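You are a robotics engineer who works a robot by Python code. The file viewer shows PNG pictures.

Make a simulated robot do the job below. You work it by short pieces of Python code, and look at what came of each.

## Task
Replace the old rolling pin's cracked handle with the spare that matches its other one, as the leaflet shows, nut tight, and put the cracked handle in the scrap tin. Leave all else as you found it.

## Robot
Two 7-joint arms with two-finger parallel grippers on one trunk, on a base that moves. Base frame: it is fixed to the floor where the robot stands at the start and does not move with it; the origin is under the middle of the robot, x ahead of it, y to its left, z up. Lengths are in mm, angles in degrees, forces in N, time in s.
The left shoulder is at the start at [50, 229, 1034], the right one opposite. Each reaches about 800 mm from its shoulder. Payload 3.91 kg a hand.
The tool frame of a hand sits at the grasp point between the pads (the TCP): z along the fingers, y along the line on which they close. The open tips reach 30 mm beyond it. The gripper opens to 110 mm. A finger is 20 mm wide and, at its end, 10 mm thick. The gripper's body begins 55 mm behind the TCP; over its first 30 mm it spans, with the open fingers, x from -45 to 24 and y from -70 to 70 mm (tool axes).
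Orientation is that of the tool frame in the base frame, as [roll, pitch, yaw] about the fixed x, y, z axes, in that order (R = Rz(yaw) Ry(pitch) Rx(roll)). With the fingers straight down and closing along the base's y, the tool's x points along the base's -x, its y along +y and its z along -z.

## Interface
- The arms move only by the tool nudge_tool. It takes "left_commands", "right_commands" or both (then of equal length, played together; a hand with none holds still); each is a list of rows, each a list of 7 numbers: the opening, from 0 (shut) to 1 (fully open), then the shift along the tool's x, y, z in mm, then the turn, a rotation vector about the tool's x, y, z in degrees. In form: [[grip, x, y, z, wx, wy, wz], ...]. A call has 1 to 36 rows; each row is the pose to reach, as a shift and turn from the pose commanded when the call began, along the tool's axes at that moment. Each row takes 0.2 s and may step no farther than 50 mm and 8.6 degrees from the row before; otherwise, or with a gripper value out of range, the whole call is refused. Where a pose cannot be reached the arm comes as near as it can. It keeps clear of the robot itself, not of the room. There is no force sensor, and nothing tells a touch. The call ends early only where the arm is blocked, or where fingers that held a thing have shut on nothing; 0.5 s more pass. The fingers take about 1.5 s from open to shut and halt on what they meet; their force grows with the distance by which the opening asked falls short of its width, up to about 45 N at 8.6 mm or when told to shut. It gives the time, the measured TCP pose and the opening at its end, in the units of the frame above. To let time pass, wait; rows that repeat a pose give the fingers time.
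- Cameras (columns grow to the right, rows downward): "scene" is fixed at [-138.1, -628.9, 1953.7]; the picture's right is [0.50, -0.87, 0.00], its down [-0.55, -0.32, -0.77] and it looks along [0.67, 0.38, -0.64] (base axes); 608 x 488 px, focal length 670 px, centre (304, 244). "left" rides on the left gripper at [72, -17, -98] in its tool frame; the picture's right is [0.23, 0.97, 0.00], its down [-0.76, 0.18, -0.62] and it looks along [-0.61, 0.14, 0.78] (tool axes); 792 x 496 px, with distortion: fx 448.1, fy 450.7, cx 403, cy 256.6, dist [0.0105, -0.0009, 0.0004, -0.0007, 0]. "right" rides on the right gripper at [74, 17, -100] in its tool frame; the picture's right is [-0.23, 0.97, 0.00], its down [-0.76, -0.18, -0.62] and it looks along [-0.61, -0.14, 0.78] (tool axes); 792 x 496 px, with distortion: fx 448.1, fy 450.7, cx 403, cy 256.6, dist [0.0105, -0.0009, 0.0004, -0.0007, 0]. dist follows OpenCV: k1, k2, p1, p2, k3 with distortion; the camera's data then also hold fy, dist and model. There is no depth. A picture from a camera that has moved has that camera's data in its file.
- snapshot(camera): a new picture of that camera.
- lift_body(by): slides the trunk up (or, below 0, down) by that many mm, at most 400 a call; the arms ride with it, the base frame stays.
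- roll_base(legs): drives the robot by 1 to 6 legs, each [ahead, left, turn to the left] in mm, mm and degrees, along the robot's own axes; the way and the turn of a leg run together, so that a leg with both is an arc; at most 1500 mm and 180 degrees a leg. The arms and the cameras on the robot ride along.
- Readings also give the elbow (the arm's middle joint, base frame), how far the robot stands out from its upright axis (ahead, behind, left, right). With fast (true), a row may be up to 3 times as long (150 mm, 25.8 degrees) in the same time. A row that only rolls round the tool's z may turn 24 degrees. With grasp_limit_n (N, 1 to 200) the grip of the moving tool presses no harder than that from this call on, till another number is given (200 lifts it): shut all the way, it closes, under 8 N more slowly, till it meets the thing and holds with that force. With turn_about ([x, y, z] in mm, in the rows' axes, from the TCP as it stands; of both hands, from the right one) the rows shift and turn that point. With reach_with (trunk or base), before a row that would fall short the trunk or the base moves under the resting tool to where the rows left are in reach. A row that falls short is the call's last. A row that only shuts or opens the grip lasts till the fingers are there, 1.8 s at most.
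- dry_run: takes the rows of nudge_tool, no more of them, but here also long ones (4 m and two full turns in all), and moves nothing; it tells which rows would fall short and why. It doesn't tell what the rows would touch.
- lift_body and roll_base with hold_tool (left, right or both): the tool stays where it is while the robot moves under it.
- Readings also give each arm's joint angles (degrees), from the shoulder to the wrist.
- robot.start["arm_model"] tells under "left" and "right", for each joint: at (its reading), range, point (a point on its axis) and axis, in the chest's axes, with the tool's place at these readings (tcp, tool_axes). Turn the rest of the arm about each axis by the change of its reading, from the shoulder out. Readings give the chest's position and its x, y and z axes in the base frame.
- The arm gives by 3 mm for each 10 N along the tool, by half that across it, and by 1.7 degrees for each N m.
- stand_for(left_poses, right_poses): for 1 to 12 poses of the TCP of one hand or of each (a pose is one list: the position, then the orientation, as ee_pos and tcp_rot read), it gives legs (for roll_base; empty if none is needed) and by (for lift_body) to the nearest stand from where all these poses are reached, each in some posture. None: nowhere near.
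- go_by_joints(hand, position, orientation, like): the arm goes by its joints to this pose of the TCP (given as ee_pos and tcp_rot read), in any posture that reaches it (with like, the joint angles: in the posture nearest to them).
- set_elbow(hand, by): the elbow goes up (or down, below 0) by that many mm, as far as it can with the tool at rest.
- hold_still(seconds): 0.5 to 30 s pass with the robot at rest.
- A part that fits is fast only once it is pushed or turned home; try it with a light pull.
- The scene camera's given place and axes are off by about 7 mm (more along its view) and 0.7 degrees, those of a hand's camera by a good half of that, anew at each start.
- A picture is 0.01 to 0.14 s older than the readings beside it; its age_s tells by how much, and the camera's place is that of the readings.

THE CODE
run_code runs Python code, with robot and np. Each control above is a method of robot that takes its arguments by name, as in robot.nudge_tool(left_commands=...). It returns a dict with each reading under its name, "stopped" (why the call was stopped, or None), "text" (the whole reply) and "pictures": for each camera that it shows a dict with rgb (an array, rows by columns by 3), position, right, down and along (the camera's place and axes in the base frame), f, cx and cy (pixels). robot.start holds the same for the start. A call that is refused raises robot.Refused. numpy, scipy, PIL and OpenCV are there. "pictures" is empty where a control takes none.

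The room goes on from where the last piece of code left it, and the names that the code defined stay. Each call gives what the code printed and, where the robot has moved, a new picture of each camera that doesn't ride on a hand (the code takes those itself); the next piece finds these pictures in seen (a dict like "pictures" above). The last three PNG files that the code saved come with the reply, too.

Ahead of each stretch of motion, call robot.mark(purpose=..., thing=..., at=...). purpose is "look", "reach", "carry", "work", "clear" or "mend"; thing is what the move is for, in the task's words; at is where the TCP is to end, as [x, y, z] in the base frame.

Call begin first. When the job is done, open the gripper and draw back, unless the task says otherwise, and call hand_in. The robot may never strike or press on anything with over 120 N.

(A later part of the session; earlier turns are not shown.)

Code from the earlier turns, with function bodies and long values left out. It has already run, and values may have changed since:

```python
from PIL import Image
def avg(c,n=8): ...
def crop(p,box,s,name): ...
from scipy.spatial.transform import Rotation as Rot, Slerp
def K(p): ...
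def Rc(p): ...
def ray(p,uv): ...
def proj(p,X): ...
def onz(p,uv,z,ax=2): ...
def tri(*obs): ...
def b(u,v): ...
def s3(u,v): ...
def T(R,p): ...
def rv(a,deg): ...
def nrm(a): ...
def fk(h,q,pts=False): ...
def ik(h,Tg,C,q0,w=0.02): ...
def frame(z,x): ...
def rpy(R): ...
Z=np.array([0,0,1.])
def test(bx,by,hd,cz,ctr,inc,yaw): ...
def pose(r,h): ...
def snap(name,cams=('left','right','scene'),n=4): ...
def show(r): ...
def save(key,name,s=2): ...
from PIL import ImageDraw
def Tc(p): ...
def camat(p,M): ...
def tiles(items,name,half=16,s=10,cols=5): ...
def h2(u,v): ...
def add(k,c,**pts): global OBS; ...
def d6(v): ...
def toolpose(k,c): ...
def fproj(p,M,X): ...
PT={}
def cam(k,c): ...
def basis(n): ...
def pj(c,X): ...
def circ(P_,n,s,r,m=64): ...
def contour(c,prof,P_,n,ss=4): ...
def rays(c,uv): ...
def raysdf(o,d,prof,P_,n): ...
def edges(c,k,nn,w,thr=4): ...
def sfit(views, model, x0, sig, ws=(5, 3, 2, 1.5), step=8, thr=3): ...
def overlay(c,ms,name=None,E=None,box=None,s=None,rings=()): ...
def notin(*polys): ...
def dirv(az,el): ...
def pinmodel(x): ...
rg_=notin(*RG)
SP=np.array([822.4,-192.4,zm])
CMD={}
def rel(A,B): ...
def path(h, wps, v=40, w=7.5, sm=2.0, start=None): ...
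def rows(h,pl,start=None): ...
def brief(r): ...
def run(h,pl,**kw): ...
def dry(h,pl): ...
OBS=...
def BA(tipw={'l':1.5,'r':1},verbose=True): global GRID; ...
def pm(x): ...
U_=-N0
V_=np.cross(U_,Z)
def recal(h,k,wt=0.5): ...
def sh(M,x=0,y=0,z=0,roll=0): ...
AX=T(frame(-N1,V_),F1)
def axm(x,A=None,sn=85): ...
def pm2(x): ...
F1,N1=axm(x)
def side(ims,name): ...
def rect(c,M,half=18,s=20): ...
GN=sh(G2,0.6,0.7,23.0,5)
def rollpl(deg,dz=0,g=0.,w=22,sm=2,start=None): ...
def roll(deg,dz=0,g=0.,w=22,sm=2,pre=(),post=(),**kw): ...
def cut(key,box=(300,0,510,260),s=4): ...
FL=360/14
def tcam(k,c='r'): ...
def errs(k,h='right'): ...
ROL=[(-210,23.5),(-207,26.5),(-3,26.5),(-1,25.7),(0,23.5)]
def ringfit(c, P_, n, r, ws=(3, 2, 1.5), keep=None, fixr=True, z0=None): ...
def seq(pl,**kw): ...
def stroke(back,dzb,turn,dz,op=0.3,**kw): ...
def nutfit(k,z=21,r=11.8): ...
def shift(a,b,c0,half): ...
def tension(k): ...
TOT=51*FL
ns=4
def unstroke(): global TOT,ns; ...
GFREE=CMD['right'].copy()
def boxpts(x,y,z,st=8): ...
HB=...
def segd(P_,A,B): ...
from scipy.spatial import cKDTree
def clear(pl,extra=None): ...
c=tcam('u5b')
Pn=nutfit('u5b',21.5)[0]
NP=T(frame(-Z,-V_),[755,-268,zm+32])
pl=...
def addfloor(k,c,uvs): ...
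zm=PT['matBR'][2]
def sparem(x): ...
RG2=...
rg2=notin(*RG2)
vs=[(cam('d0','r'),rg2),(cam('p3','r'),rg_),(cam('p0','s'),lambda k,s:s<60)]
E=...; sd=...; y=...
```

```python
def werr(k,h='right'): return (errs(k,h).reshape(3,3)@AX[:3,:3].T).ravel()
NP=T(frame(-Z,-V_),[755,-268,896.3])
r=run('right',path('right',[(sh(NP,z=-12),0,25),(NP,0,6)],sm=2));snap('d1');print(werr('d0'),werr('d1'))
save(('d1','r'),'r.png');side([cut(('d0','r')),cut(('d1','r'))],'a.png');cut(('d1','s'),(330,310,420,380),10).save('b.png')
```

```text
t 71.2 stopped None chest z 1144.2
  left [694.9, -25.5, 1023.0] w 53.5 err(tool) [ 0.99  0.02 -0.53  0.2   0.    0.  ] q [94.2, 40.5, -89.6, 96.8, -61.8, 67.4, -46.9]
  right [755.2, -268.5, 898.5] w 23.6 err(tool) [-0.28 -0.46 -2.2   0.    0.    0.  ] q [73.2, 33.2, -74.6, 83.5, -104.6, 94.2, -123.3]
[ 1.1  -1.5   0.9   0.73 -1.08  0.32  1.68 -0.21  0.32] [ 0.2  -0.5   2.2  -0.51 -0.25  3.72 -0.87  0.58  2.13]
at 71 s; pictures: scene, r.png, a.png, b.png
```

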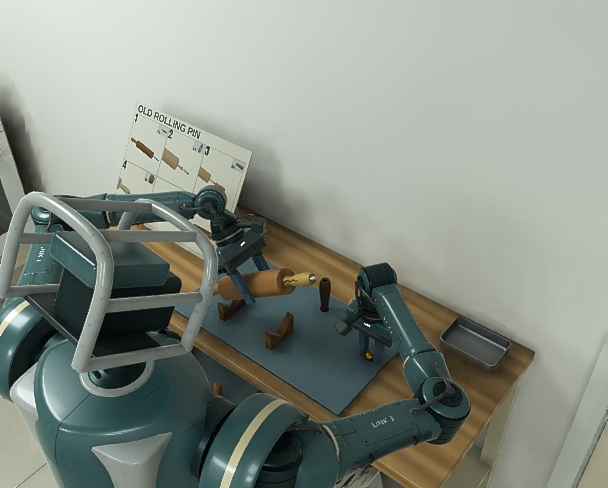

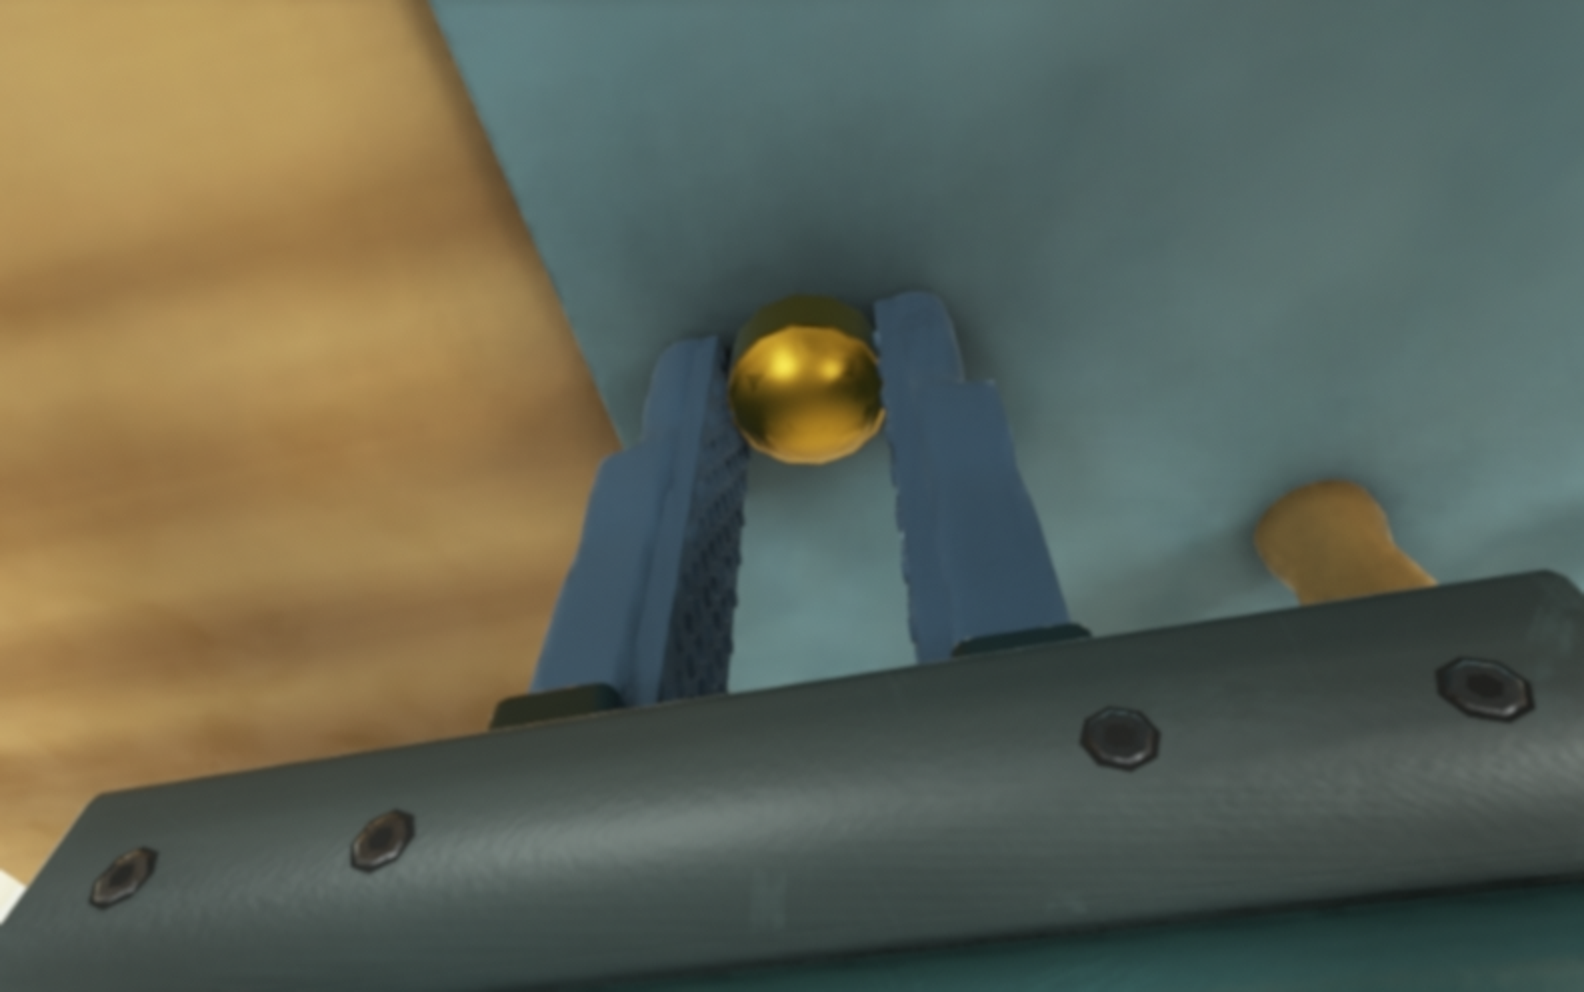

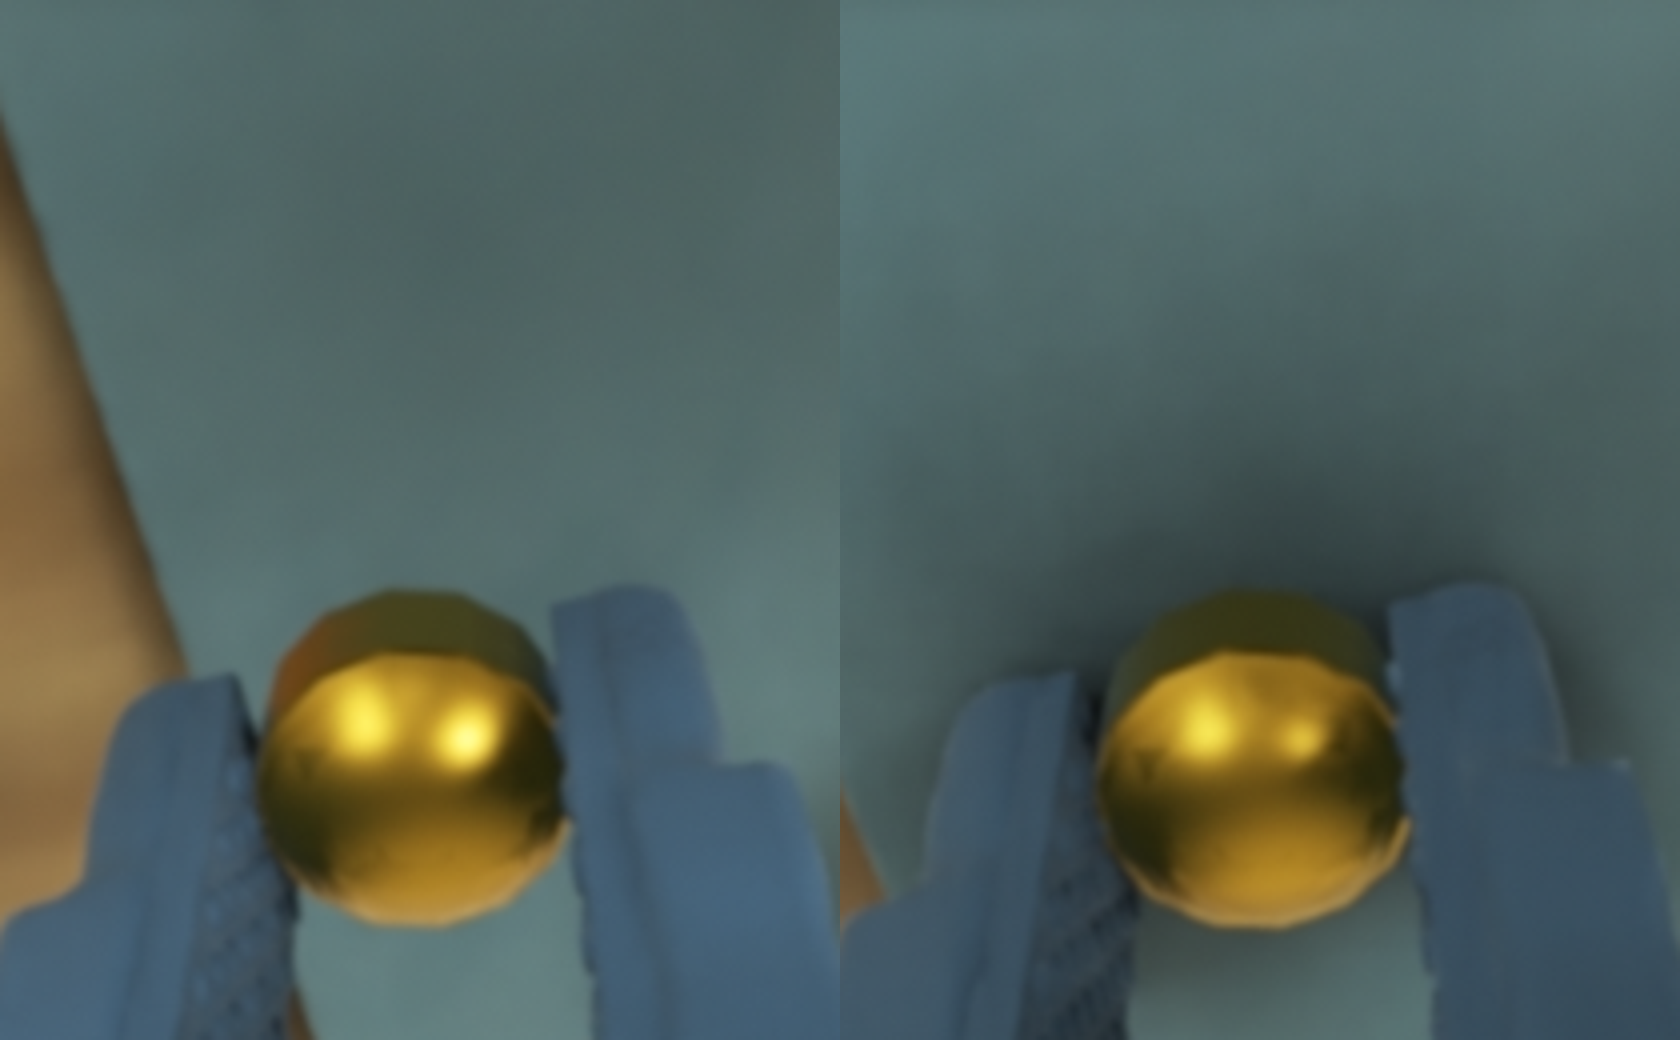

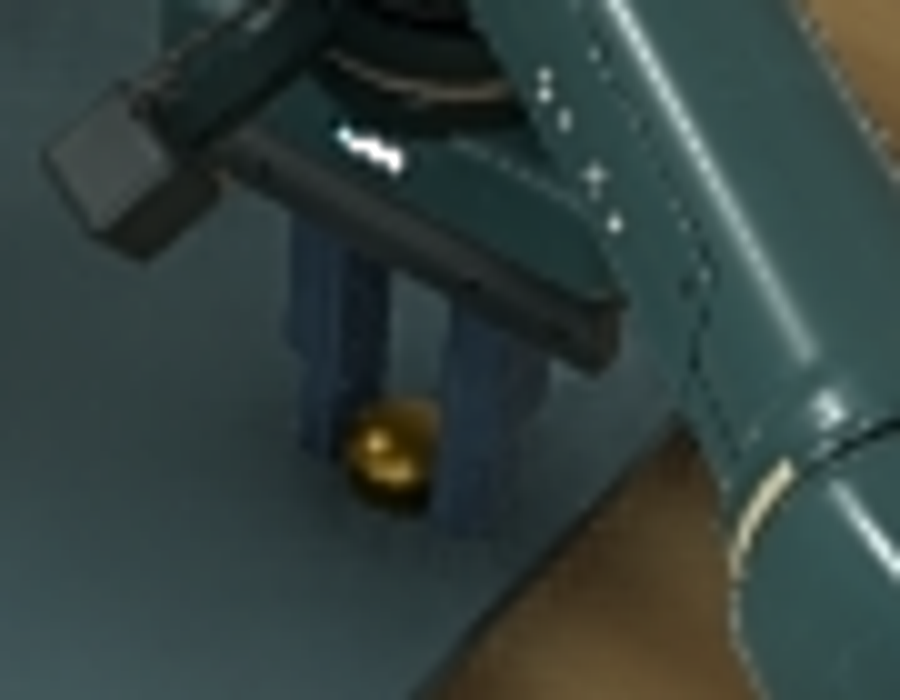

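```python
robot.mark(purpose='clear',thing='nut',at=sh(NP,z=-60)[:3,3].round().tolist())
r=run('right',[(NP,0.36)]);snap('d2');print(werr('d2'),nutfit('d1',21.5)[0],nutfit('d2',21.5)[0])
side([cut(('d1','r')),cut(('d2','r'))],'a.png')
al=np.radians(50);pp=nrm(Z-N1*N1[2]);pp2=nrm(np.cos(np.radians(18))*pp-np.sin(np.radians(18))*V_)
zt_=-N1*np.cos(al)-pp2*np.sin(al);Rh=frame(zt_,-N1);GH=T(Rh,F1+N1*53-zt_*21)
GHpre=T(Rh,GH[:3,3]-zt_*45+N1*12)
def mid(A,B,f,p): return T(Slerp([0,1],Rot.from_matrix([A[:3,:3],B[:3,:3]]))(f).as_matrix(),p)
pl=path('right',[(sh(NP,z=-35),0.38,22),(mid(NP,GH,.15,[750,-278,1060]),0.42),(mid(NP,GH,.6,[715,-255,1170]),0.46),(GHpre,0.46)],v=40,w=8,sm=2.5)
clear(pl);clear([(GH,.46)]);dry('right',pl+[(GH,.46),(T(Rh,GH[:3,3]+N1*100),.46)]);print(GH,GHpre[:3,3])
```

```text
t 71.9 stopped None chest z 1144.1
  left [695.0, -25.7, 1022.7] w 53.5 err(tool) [ 0.97 -0.11 -0.18  0.26 -0.   -0.08] q [94.2, 40.5, -89.6, 96.8, -61.8, 67.4, -46.9]
  right [755.6, -269.3, 899.5] w 39.5 err(tool) [-0.8  -1.19 -3.2   0.    0.    0.  ] q [73.3, 33.3, -74.6, 83.5, -104.6, 94.3, -123.3]
[ 0.6  -1.3   3.2   0.63 -1.32  3.23 -0.42 -0.72  2.76] [ 0.52 -0.66 21.5 ] [ 0.94  0.91 21.5 ]
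min clear body-pin, fingers-pin, left hand, light, dark, mat [10.98 22.34 87.73 19.52 80.95  4.77] [ 5 13 15  0  0  0]
min clear body-pin, fingers-pin, left hand, light, dark, mat [ 44.91  12.3   36.66 196.28 188.13 219.44] [0 0 0 0 0 0]
18 every row is in reach
[[  -0.05    0.97    0.25  668.61]
 [   1.      0.03    0.08 -154.82]
 [   0.07    0.25   -0.96 1125.24]
 [   0.      0.      0.      1.  ]] [ 655.78 -168.03 1175.46]
at 72 s; pictures: scene, a.png
```

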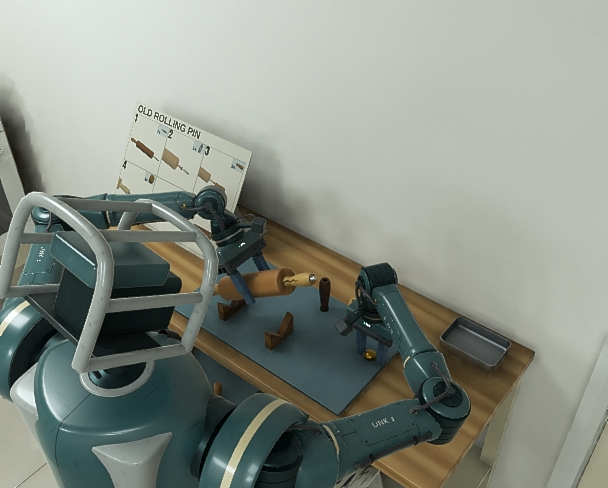

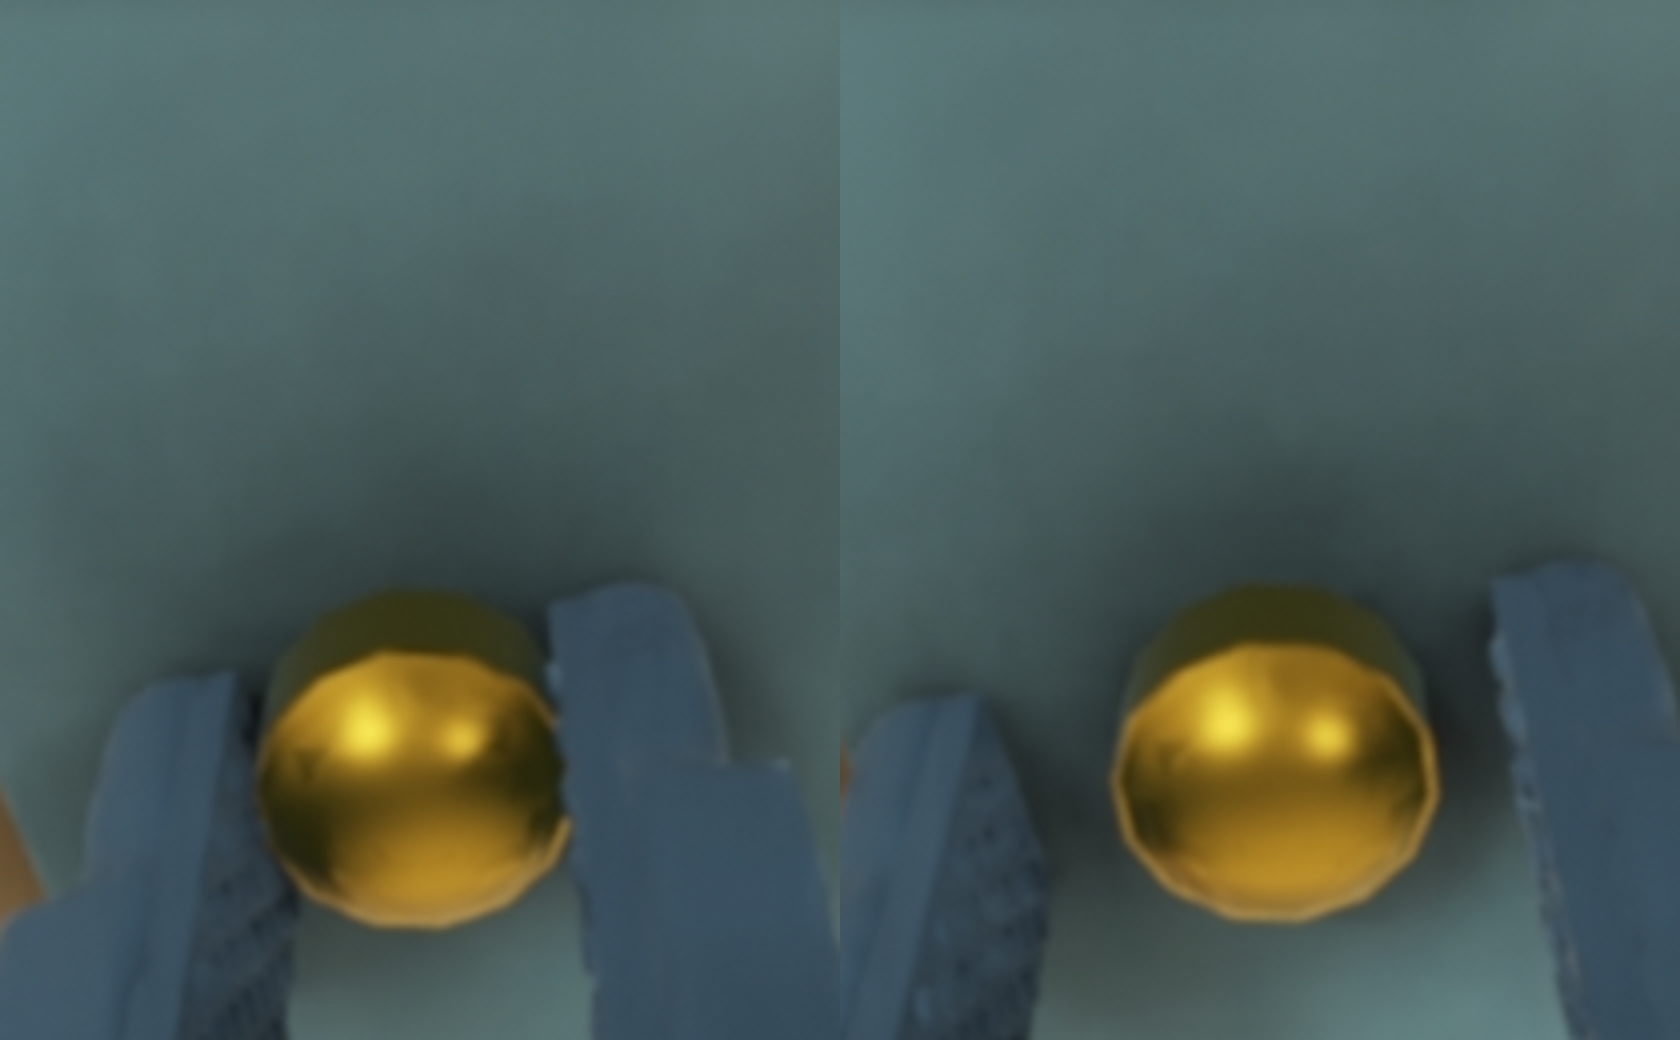

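```python
def sparem(x):
    return [(s*x[2]/75,r) for s,r in zip([0,4.5,11,26,42,54,64,70,75],[x[4]-1,*x[4:12]])],np.array([x[0],x[1],x[3]]),Z
vs=[(cam('d0','r'),rg2),(cam('d1','r'),rg2),(cam('p3','r'),rg_),(cam('p0','s'),lambda k,s:s<60)]
y,sd,E=sfit(vs,sparem,[817.5,-195.3,76,869,10,9.3,10,12,12.9,12.6,11.9,9.1],[3,3,3,3]+[1]*8,ws=(5,3,2,1.5),step=5);print(y,sd)
side([overlay(vs[i][0],[sparem(y)],None,E[i],s=6) for i in(0,1)],'a.png')
for z in(864,866,868,870): print(z,[[round(float(onz(cam(k,'r'),uv,z)@U_),1) for uv in uvs] for k,uvs in(('d0',[h2(581,0),h2(692,330),h2(768,547)]),('d1',[h2(430,0),h2(620,440)]),('p3',[h2(1036,83),h2(1000,545)]))])
```

```text
n [233, 112, 64, 40] med px 0.21466986148251768
[ 821.   -194.11   75.99  866.32   10.81    8.31   10.25   12.3    13.28   12.79   11.96    9.11] [0.21 0.08 0.25 0.23 0.05 0.11 0.06 0.06 0.06 0.08 0.11 0.25]
864 [[-182.3, -183.0, -182.7], [-183.0, -183.4], [-181.1, -180.7]]
866 [[-181.8, -182.5, -182.2], [-182.2, -182.6], [-181.5, -181.1]]
868 [[-181.3, -181.9, -181.7], [-181.4, -181.8], [-181.9, -181.6]]
870 [[-180.8, -181.4, -181.2], [-180.6, -181.0], [-182.4, -182.0]]
at 72 s; pictures: a.png
```

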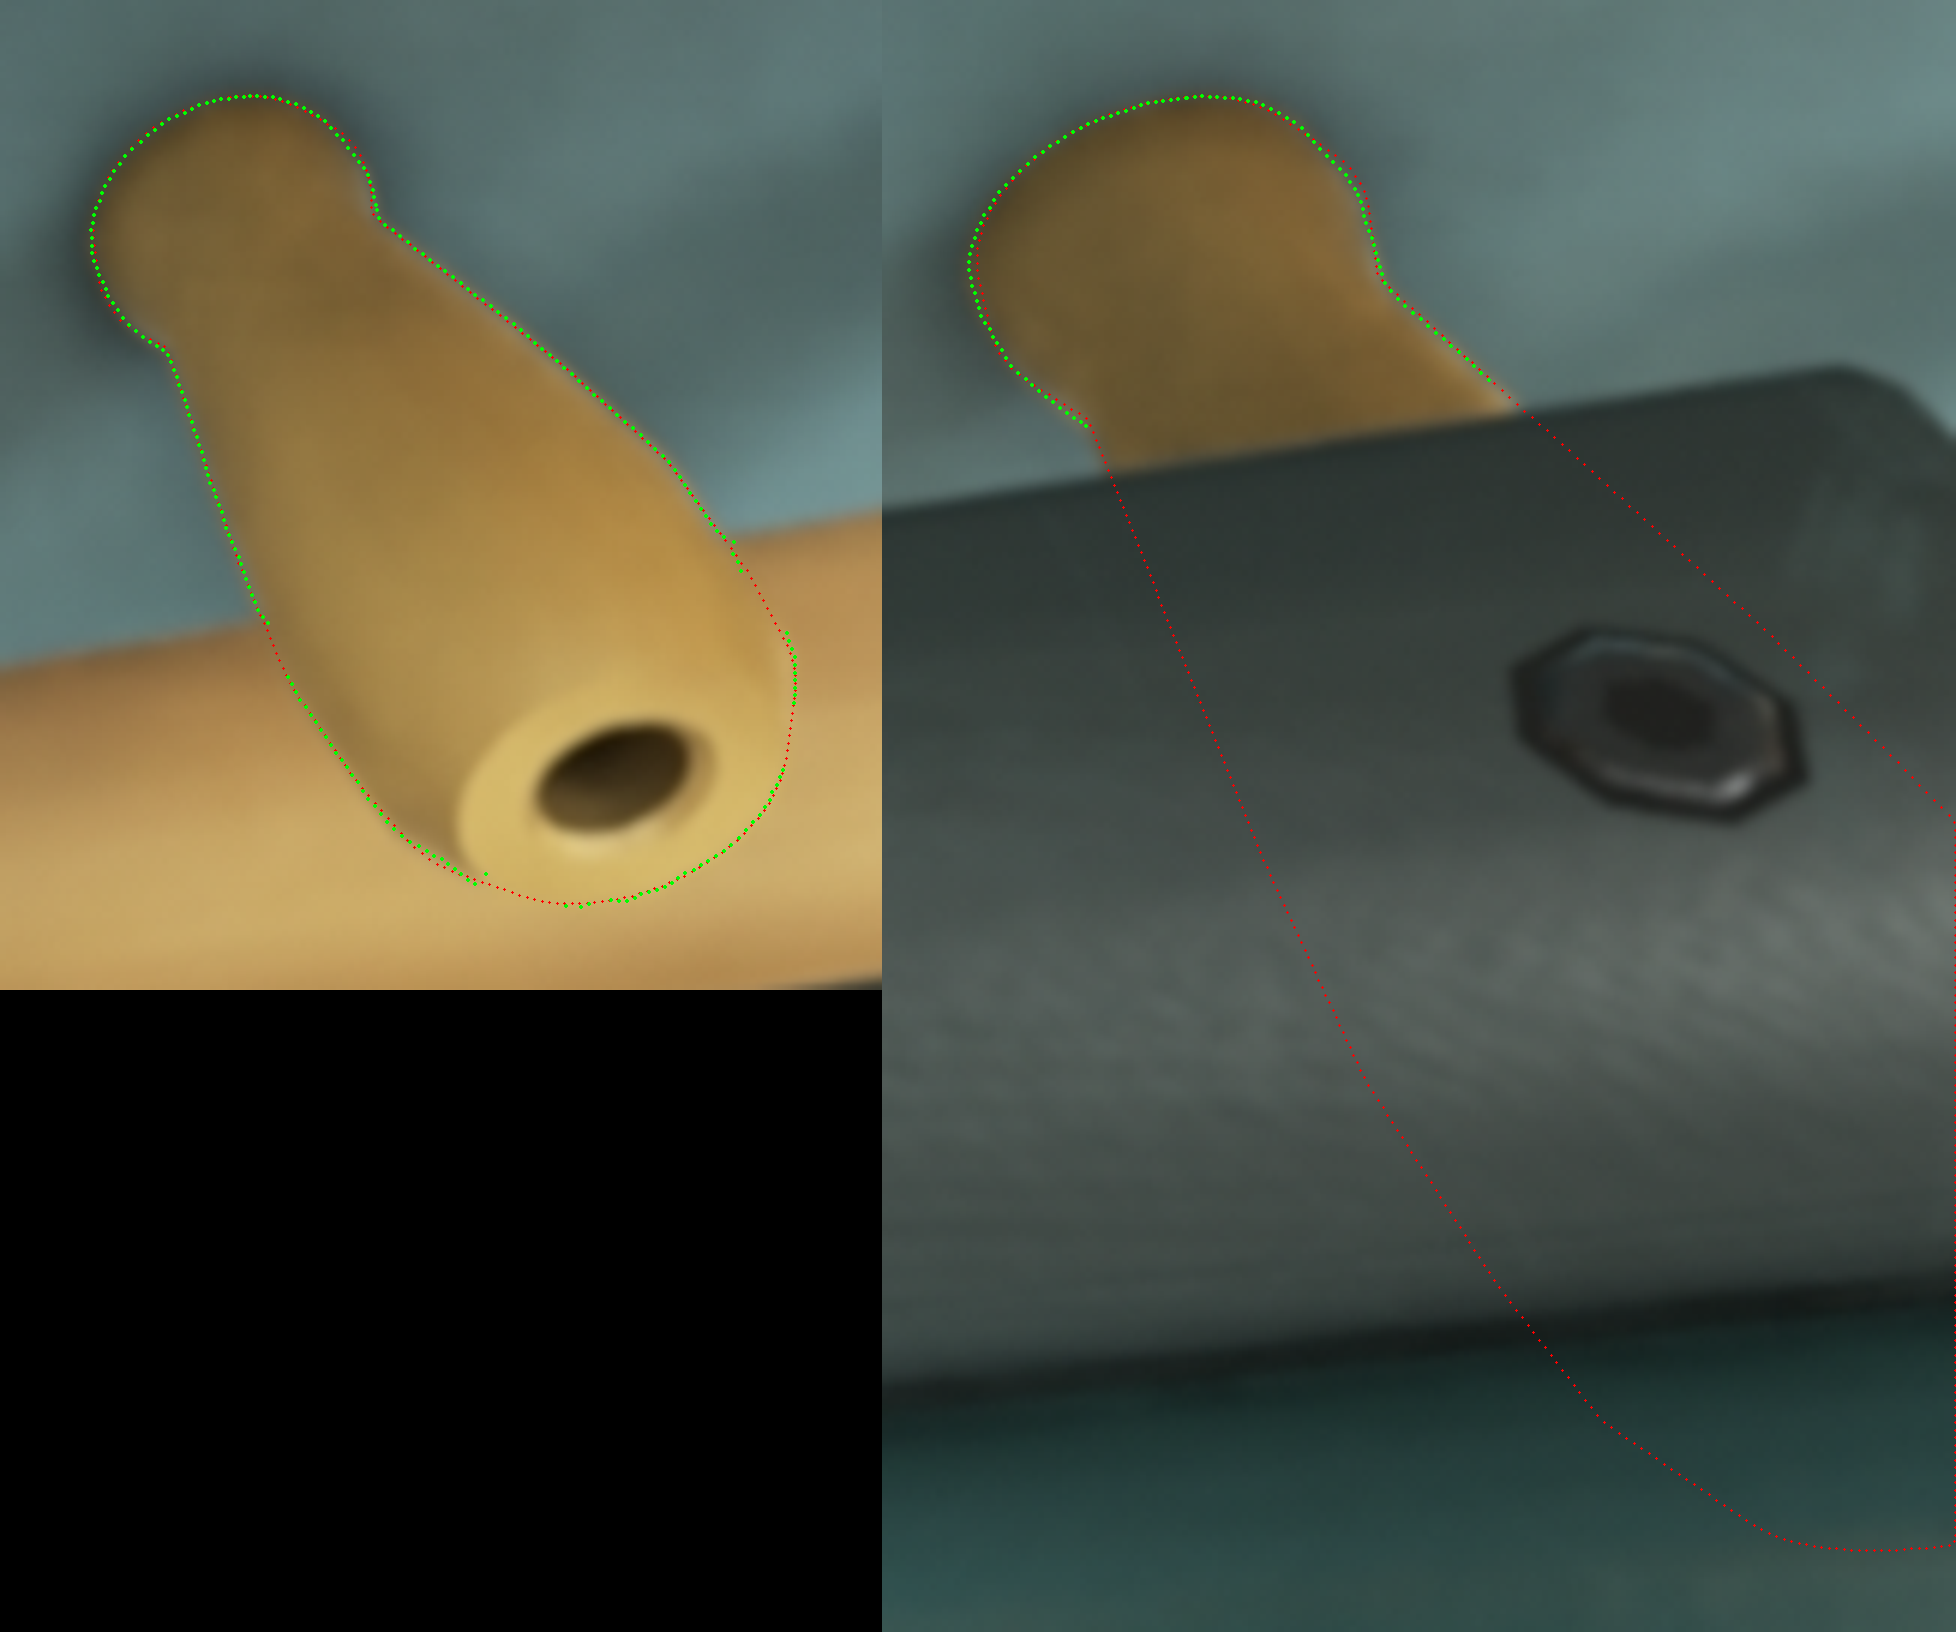

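```python
YS=y.copy();SP=np.array([821,-194.1,866.3]);zm=866.5;HP=sparem(YS)[0]
pl=path('right',[(sh(NP,z=-35),0.38,22),(mid(NP,GH,.15,[765,-298,1060]),0.42),(mid(NP,GH,.6,[720,-262,1170]),0.46),(GHpre,0.46)],v=40,w=8,sm=2.5);clear(pl)
robot.mark(purpose='reach',thing='cracked handle',at=GH[:3,3].round().tolist())
r=run('right',pl);snap('h0');save(('h0','r'),'r.png')
PROFH=ROL+[(0.01,9)]+[(s+1.5,r_) for s,r_ in HP]+[(77.6,4),(84,4)]
overlay(cam('h0','r'),[(PROFH,F1,N1)],'a.png');overlay(cam('d2','s'),[(PROFH,F1,N1)],'b.png')
```

```text
min clear body-pin, fingers-pin, left hand, light, dark, mat [26.23 22.1  87.73 16.34 80.95  4.49] [ 3 13 15  0  0  0]
t 75.5 stopped None chest z 1144.3
  left [695.3, -25.7, 1022.7] w 53.5 err(tool) [ 0.93 -0.41 -0.2   0.26 -0.   -0.08] q [93.9, 40.5, -89.2, 96.8, -62.0, 67.6, -46.7]
  right [655.2, -168.0, 1177.2] w 49.9 err(tool) [ 0.18 -0.11 -1.82 -0.14 -0.07 -0.01] q [113.6, 29.0, -77.8, 101.4, -77.5, 100.3, -16.8]
at 76 s; pictures: scene, r.png, a.png, b.png
```

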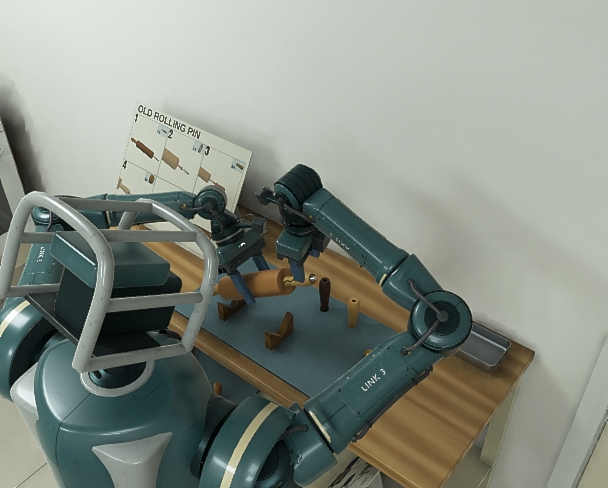

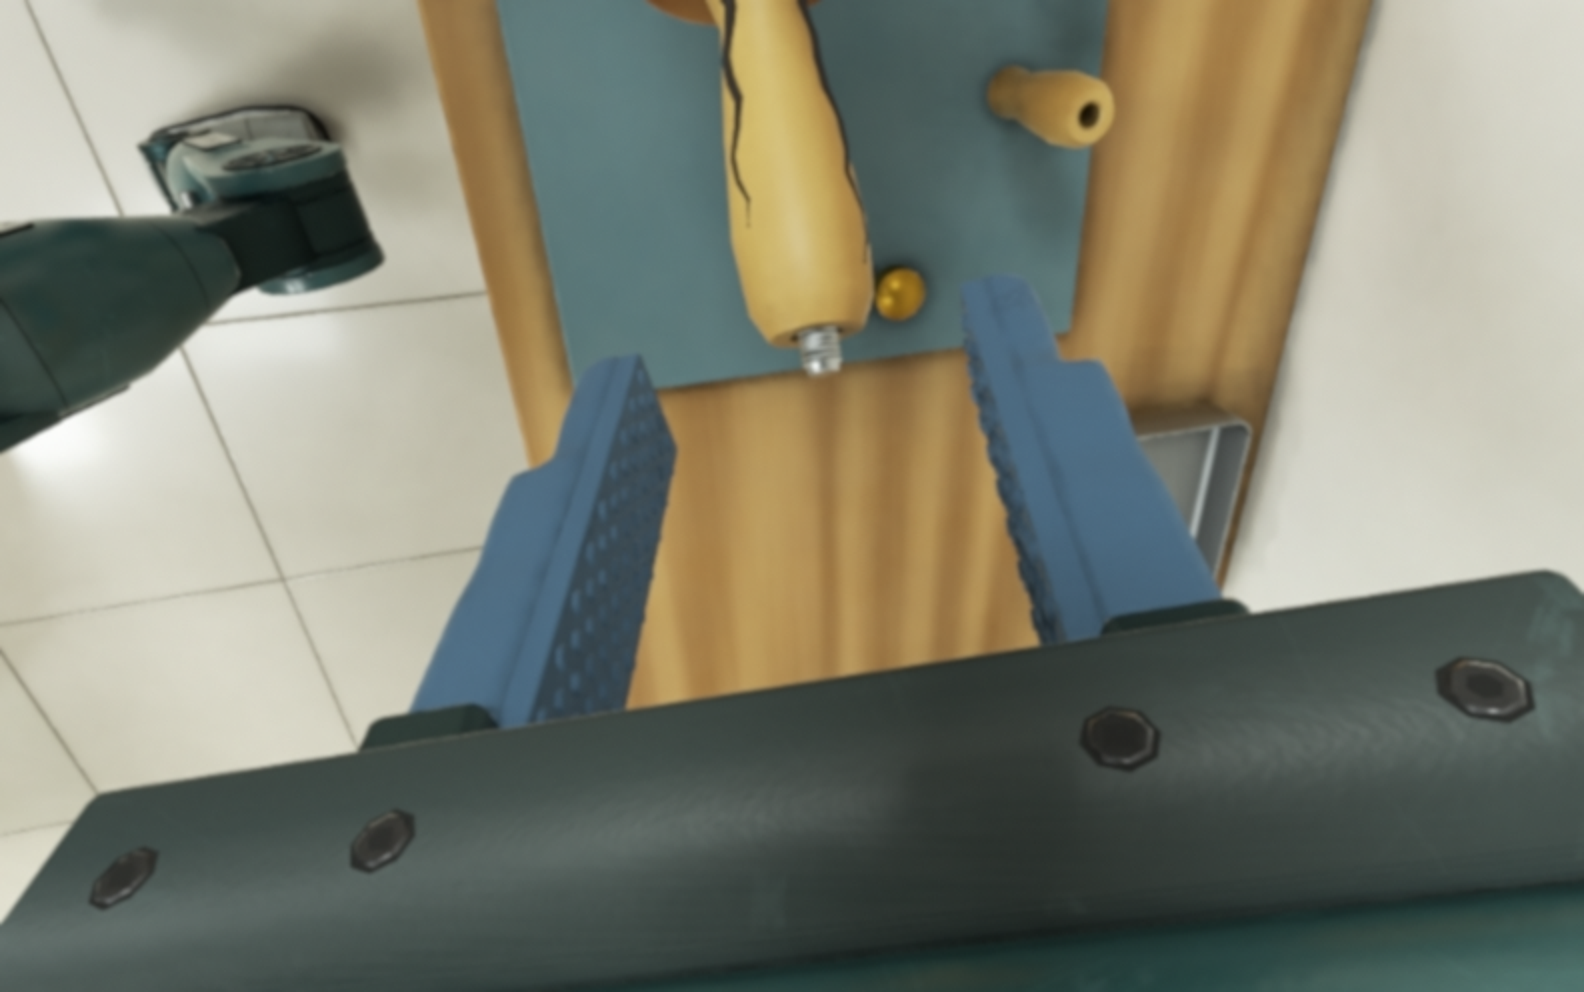

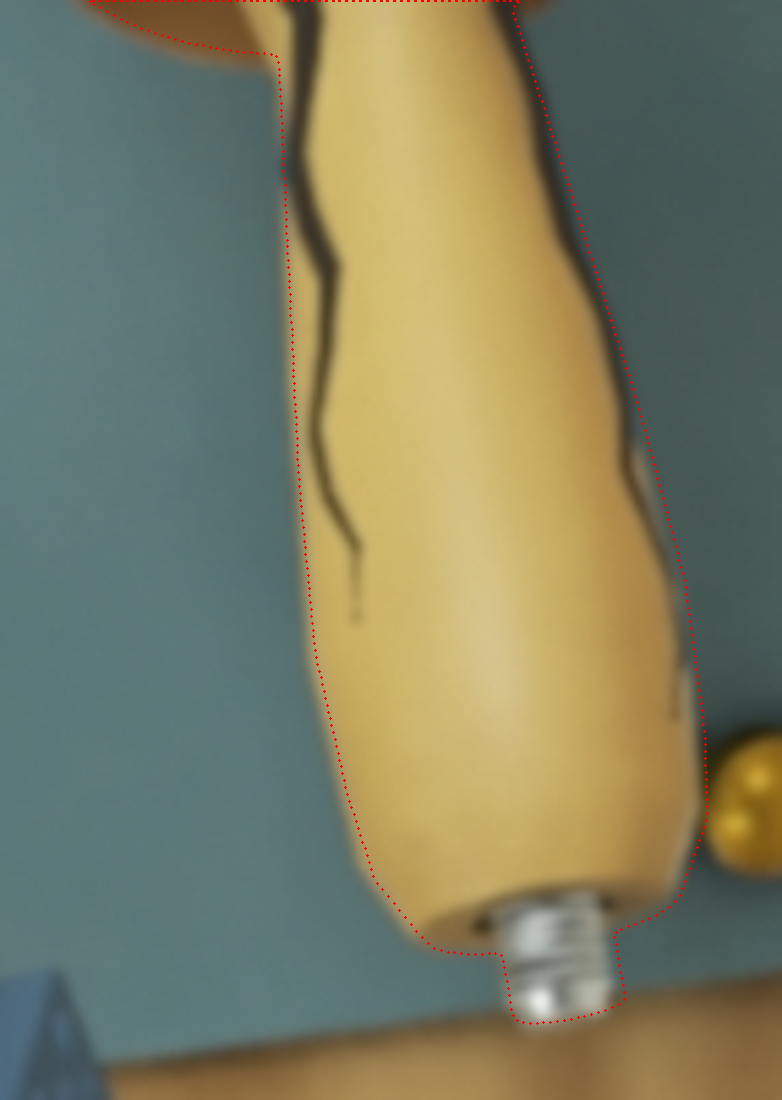

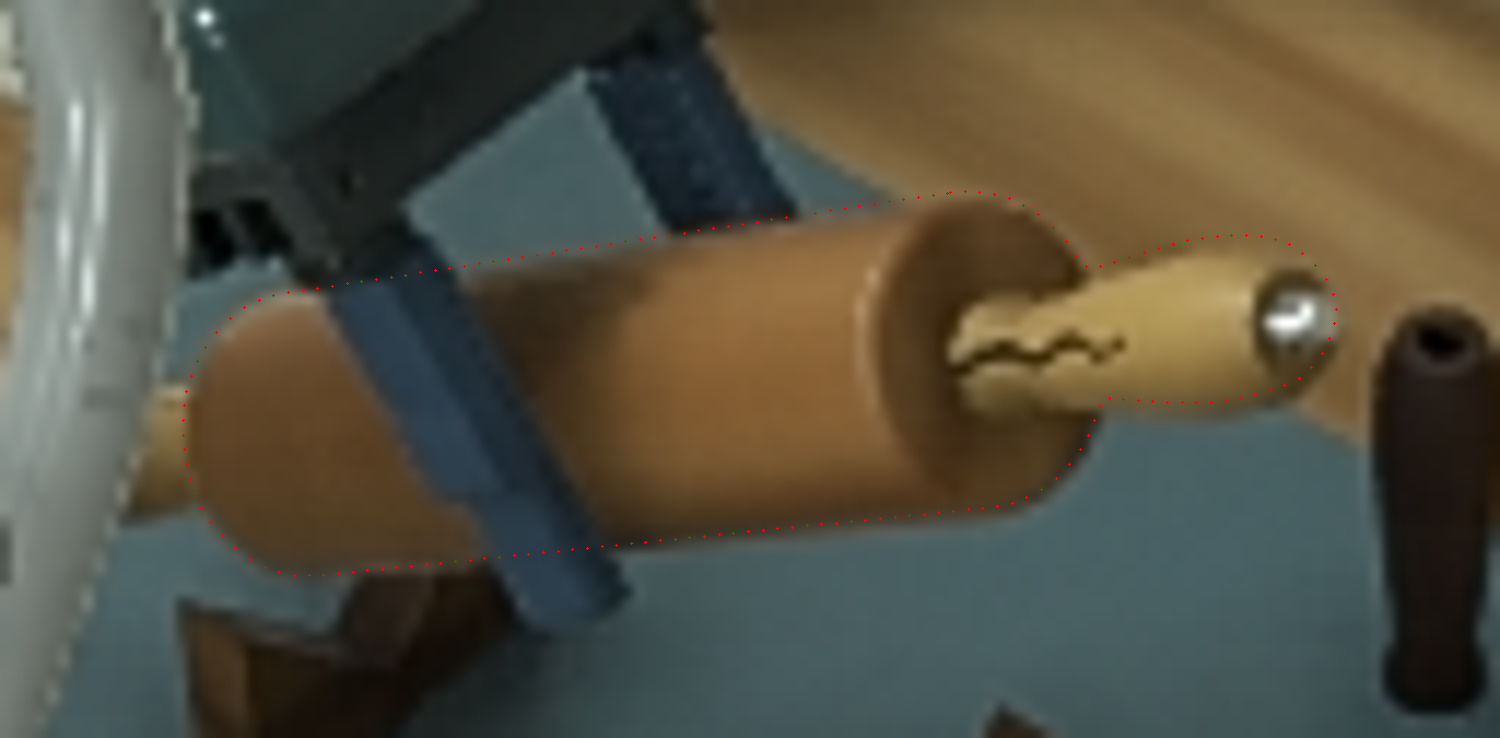

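```python
GH=sh(GH,y=-0.4,z=1.2)
r=run('right',path('right',[(GH,0.36)],v=18,sm=2)+[(GH,0.)]);snap('h1')
assert 22<r['right_width']<29
def mv(M,d): return T(M[:3,:3],M[:3,3]+d)
robot.mark(purpose='work',thing='cracked handle',at=mv(GH,N1*105)[:3,3].round().tolist())
r=run('right',path('right',[(mv(GH,N1*12),0)],v=5,sm=1.5));snap('h2');print(tension('h1'),tension('h2'))
side([cut(('h1','r'),(280,0,530,330),3),cut(('h2','r'),(280,0,530,330),3)],'a.png');side([cut((k,'s'),(240,245,360,315),7) for k in('h1','h2')],'b.png')
```

```text
t 77.6 stopped None chest z 1144.9
  left [695.4, -25.7, 1022.7] w 53.5 err(tool) [ 0.92 -0.5  -0.21  0.2   0.    0.  ] q [93.9, 40.5, -89.2, 96.9, -62.0, 67.5, -46.8]
  right [668.7, -154.4, 1124.2] w 25.1 err(tool) [ 0.35  0.23 -0.14  0.17 -0.14 -0.13] q [108.3, 28.0, -81.1, 103.7, -83.1, 95.3, -15.2]
t 78.7 stopped None chest z 1144.9
  left [695.4, -25.5, 1022.6] w 53.5 err(tool) [ 0.7  -0.47 -0.24  0.16 -0.   -0.08] q [93.9, 40.5, -89.2, 96.8, -62.0, 67.5, -46.8]
  right [667.7, -165.1, 1130.8] w 25.1 err(tool) [-0.63  0.65  0.12  0.17 -0.12 -0.23] q [108.8, 29.6, -80.5, 104.1, -82.4, 96.1, -16.3]
-0.8051696078583009 -0.930378103000243
at 79 s; pictures: scene, a.png, b.png
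```

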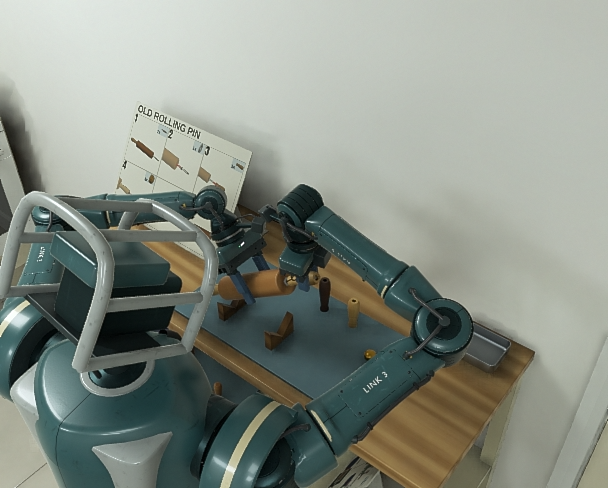

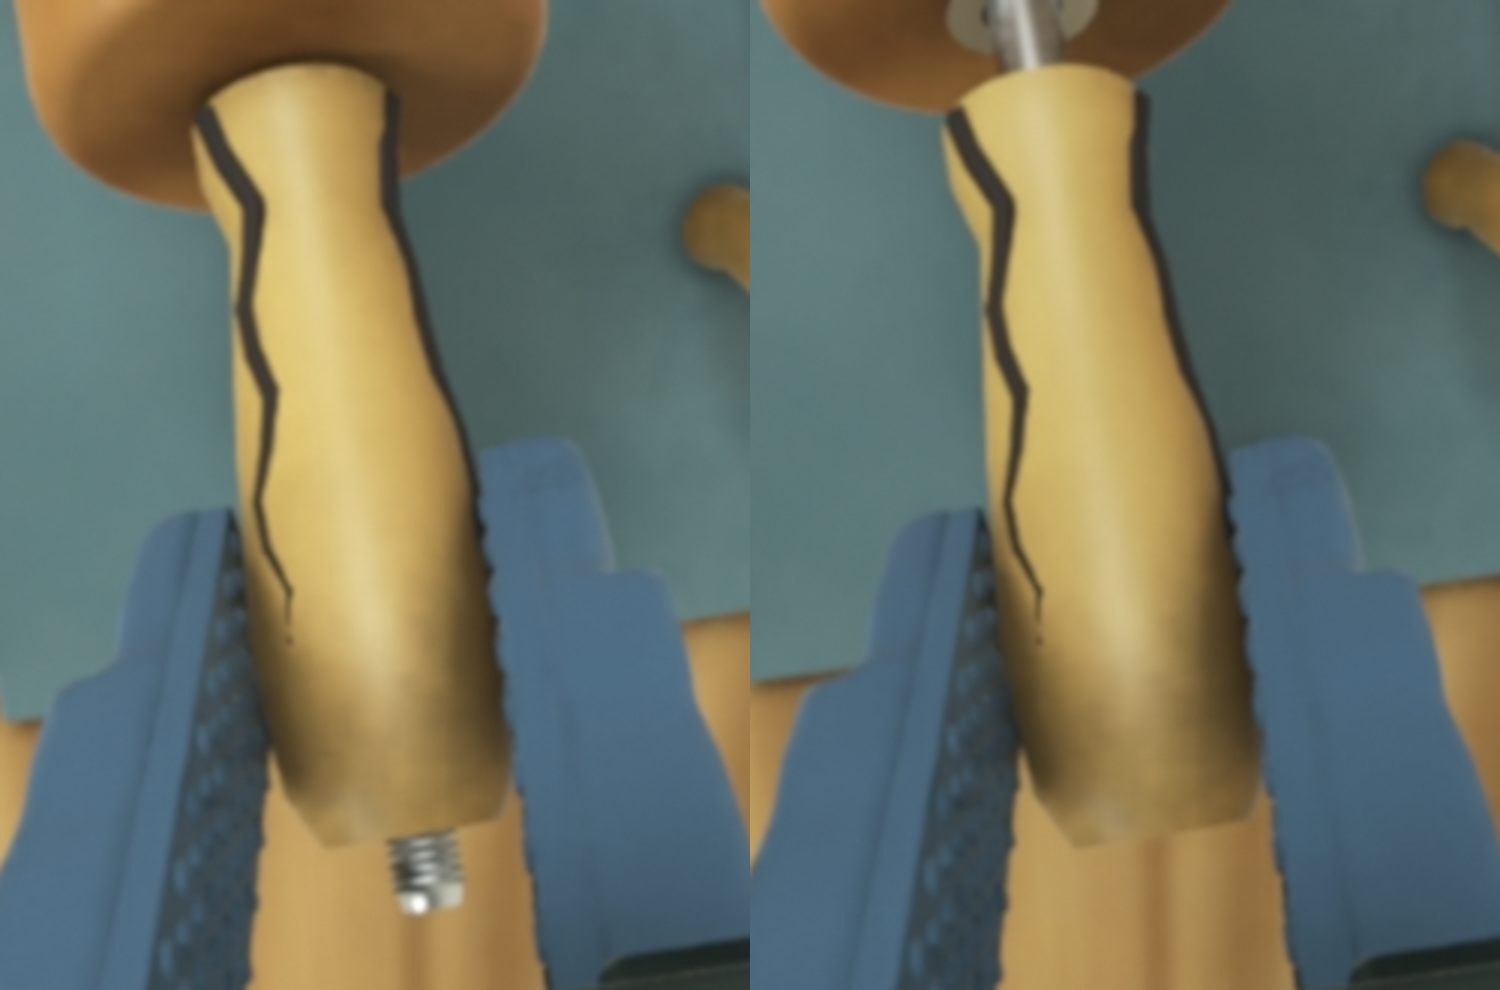

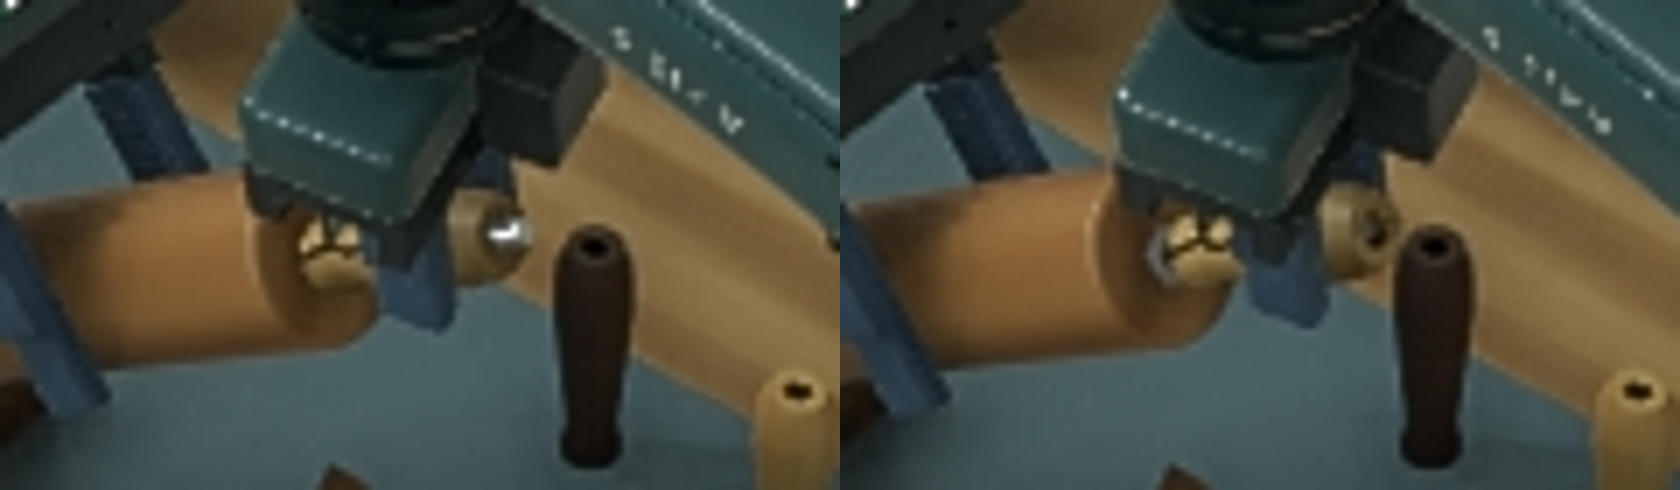

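```python
r=run('right',path('right',[(mv(GH,N1*89),0)],v=14,sm=2));snap('h3');print(tension('h3'))
side([cut(('h3','r'),(280,0,530,330),3),cut(('h3','s'),(240,230,360,320),8)],'a.png')
add('h0','r',matBR=h2(1070,331),light=h2(1090,114));addfloor('h0','r',[h2(283,579)]);BA()
# tin rim
def rrect(cx,cy,z,a,b_,ang,r=12):
    t=np.linspace(0,np.pi/2,8);P_=[]
    for i,(sx,sy) in enumerate([(1,1),(-1,1),(-1,-1),(1,-1)]): P_+=list(np.c_[sx*(a-r)+r*np.cos(t+i*np.pi/2),sy*(b_-r)+r*np.sin(t+i*np.pi/2),0*t])
    return np.array(P_+P_[:1])@rv(Z,ang).T+[cx,cy,z]
def drawl(c,Ls,s=6,pad=20):
    ks=[pj(c,L) for L in Ls];al=np.concatenate(ks);box=np.r_[al.min(0)-pad,al.max(0)+pad].astype(int)
    im=Image.fromarray(c['rgb']).crop(tuple(box));im=im.resize((im.width*s,im.height*s),Image.BICUBIC);d=ImageDraw.Draw(im)
    for k in ks: d.line([tuple(p) for p in (k+.5-box[:2])*s],fill='red')
    return im
TR=rrect(886,-453,892,45,64,-9)
side([drawl(cam(*k),[TR],5) for k in(('p0','s'),('p3','r'),('h0','r'))],'b.png');save(('h3','r'),'r.png',1)
```

```text
t 80.6 stopped None chest z 1144.7
  left [695.4, -25.5, 1022.7] w 53.5 err(tool) [ 0.75 -0.47 -0.33  0.26 -0.   -0.08] q [93.9, 40.5, -89.2, 96.8, -62.0, 67.6, -46.8]
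  right [656.4, -226.3, 1175.8] w 25.1 err(tool) [ 0.93 -0.48 -1.36  0.17 -0.14 -0.13] q [113.1, 39.0, -77.5, 105.3, -76.8, 101.3, -22.8]
-1.2045919710243287
[-0.99 -2.99] 
l [-2.66 -1.65 -9.05 -0.46 -0.    0.02] sd [0.34 0.34 0.65 0.06 0.06 0.08] [  78.35  -20.95 -104.36]
r [-0.15  0.33  4.82 -0.29 -0.17 -0.05] sd [0.25 0.23 0.41 0.06 0.06 0.07] [ 70.97  16.31 -96.63]
s [-3.24  0.26 -3.44  0.7  -0.14  0.29] sd [3.76 3.42 3.82 0.13 0.14 0.13] [-142.15 -627.49 1955.7 ]
rms 0.41925085531348794 [(('p0', 'l', (0, 2)), array([-0.1,  1.6])), (('p0', 'r', (0, -3)), array([-0.5,  1.4])), (('p4', 'l', (-2, 0)), array([ 1.2, -0.4]))] grid [554.53 339.64  -9.14 402.53]
tips [-0.09 -0.32 -0.04 -0.16  0.22 -0.11  0.03  0.27  0.01 -0.06 -0.38 -0.33  0.28  0.41  0.03  0.19]
{'crank': [738.2, 224.9, 498.9], 'dark': [834.2, -114.4, 956.7], 'leafR': [836.4, 188.8, 863.5], 'light': [821.2, -193.6, 940.6], 'matBL': [922.5, 155.2, 866.2], 'matBR': [845.9, -318.2, 866.2], 'matFL': [666.4, 194.3, 866.1], 'matFR': [591.0, -277.6, 866.1], 'tabFL': [711.4, 645.2, 855.3], 'tabFR': [527.6, -499.3, 855.3], 'wing': [690.5, 160.0, 147.1]}
at 81 s; pictures: scene, a.png, b.png, r.png
```

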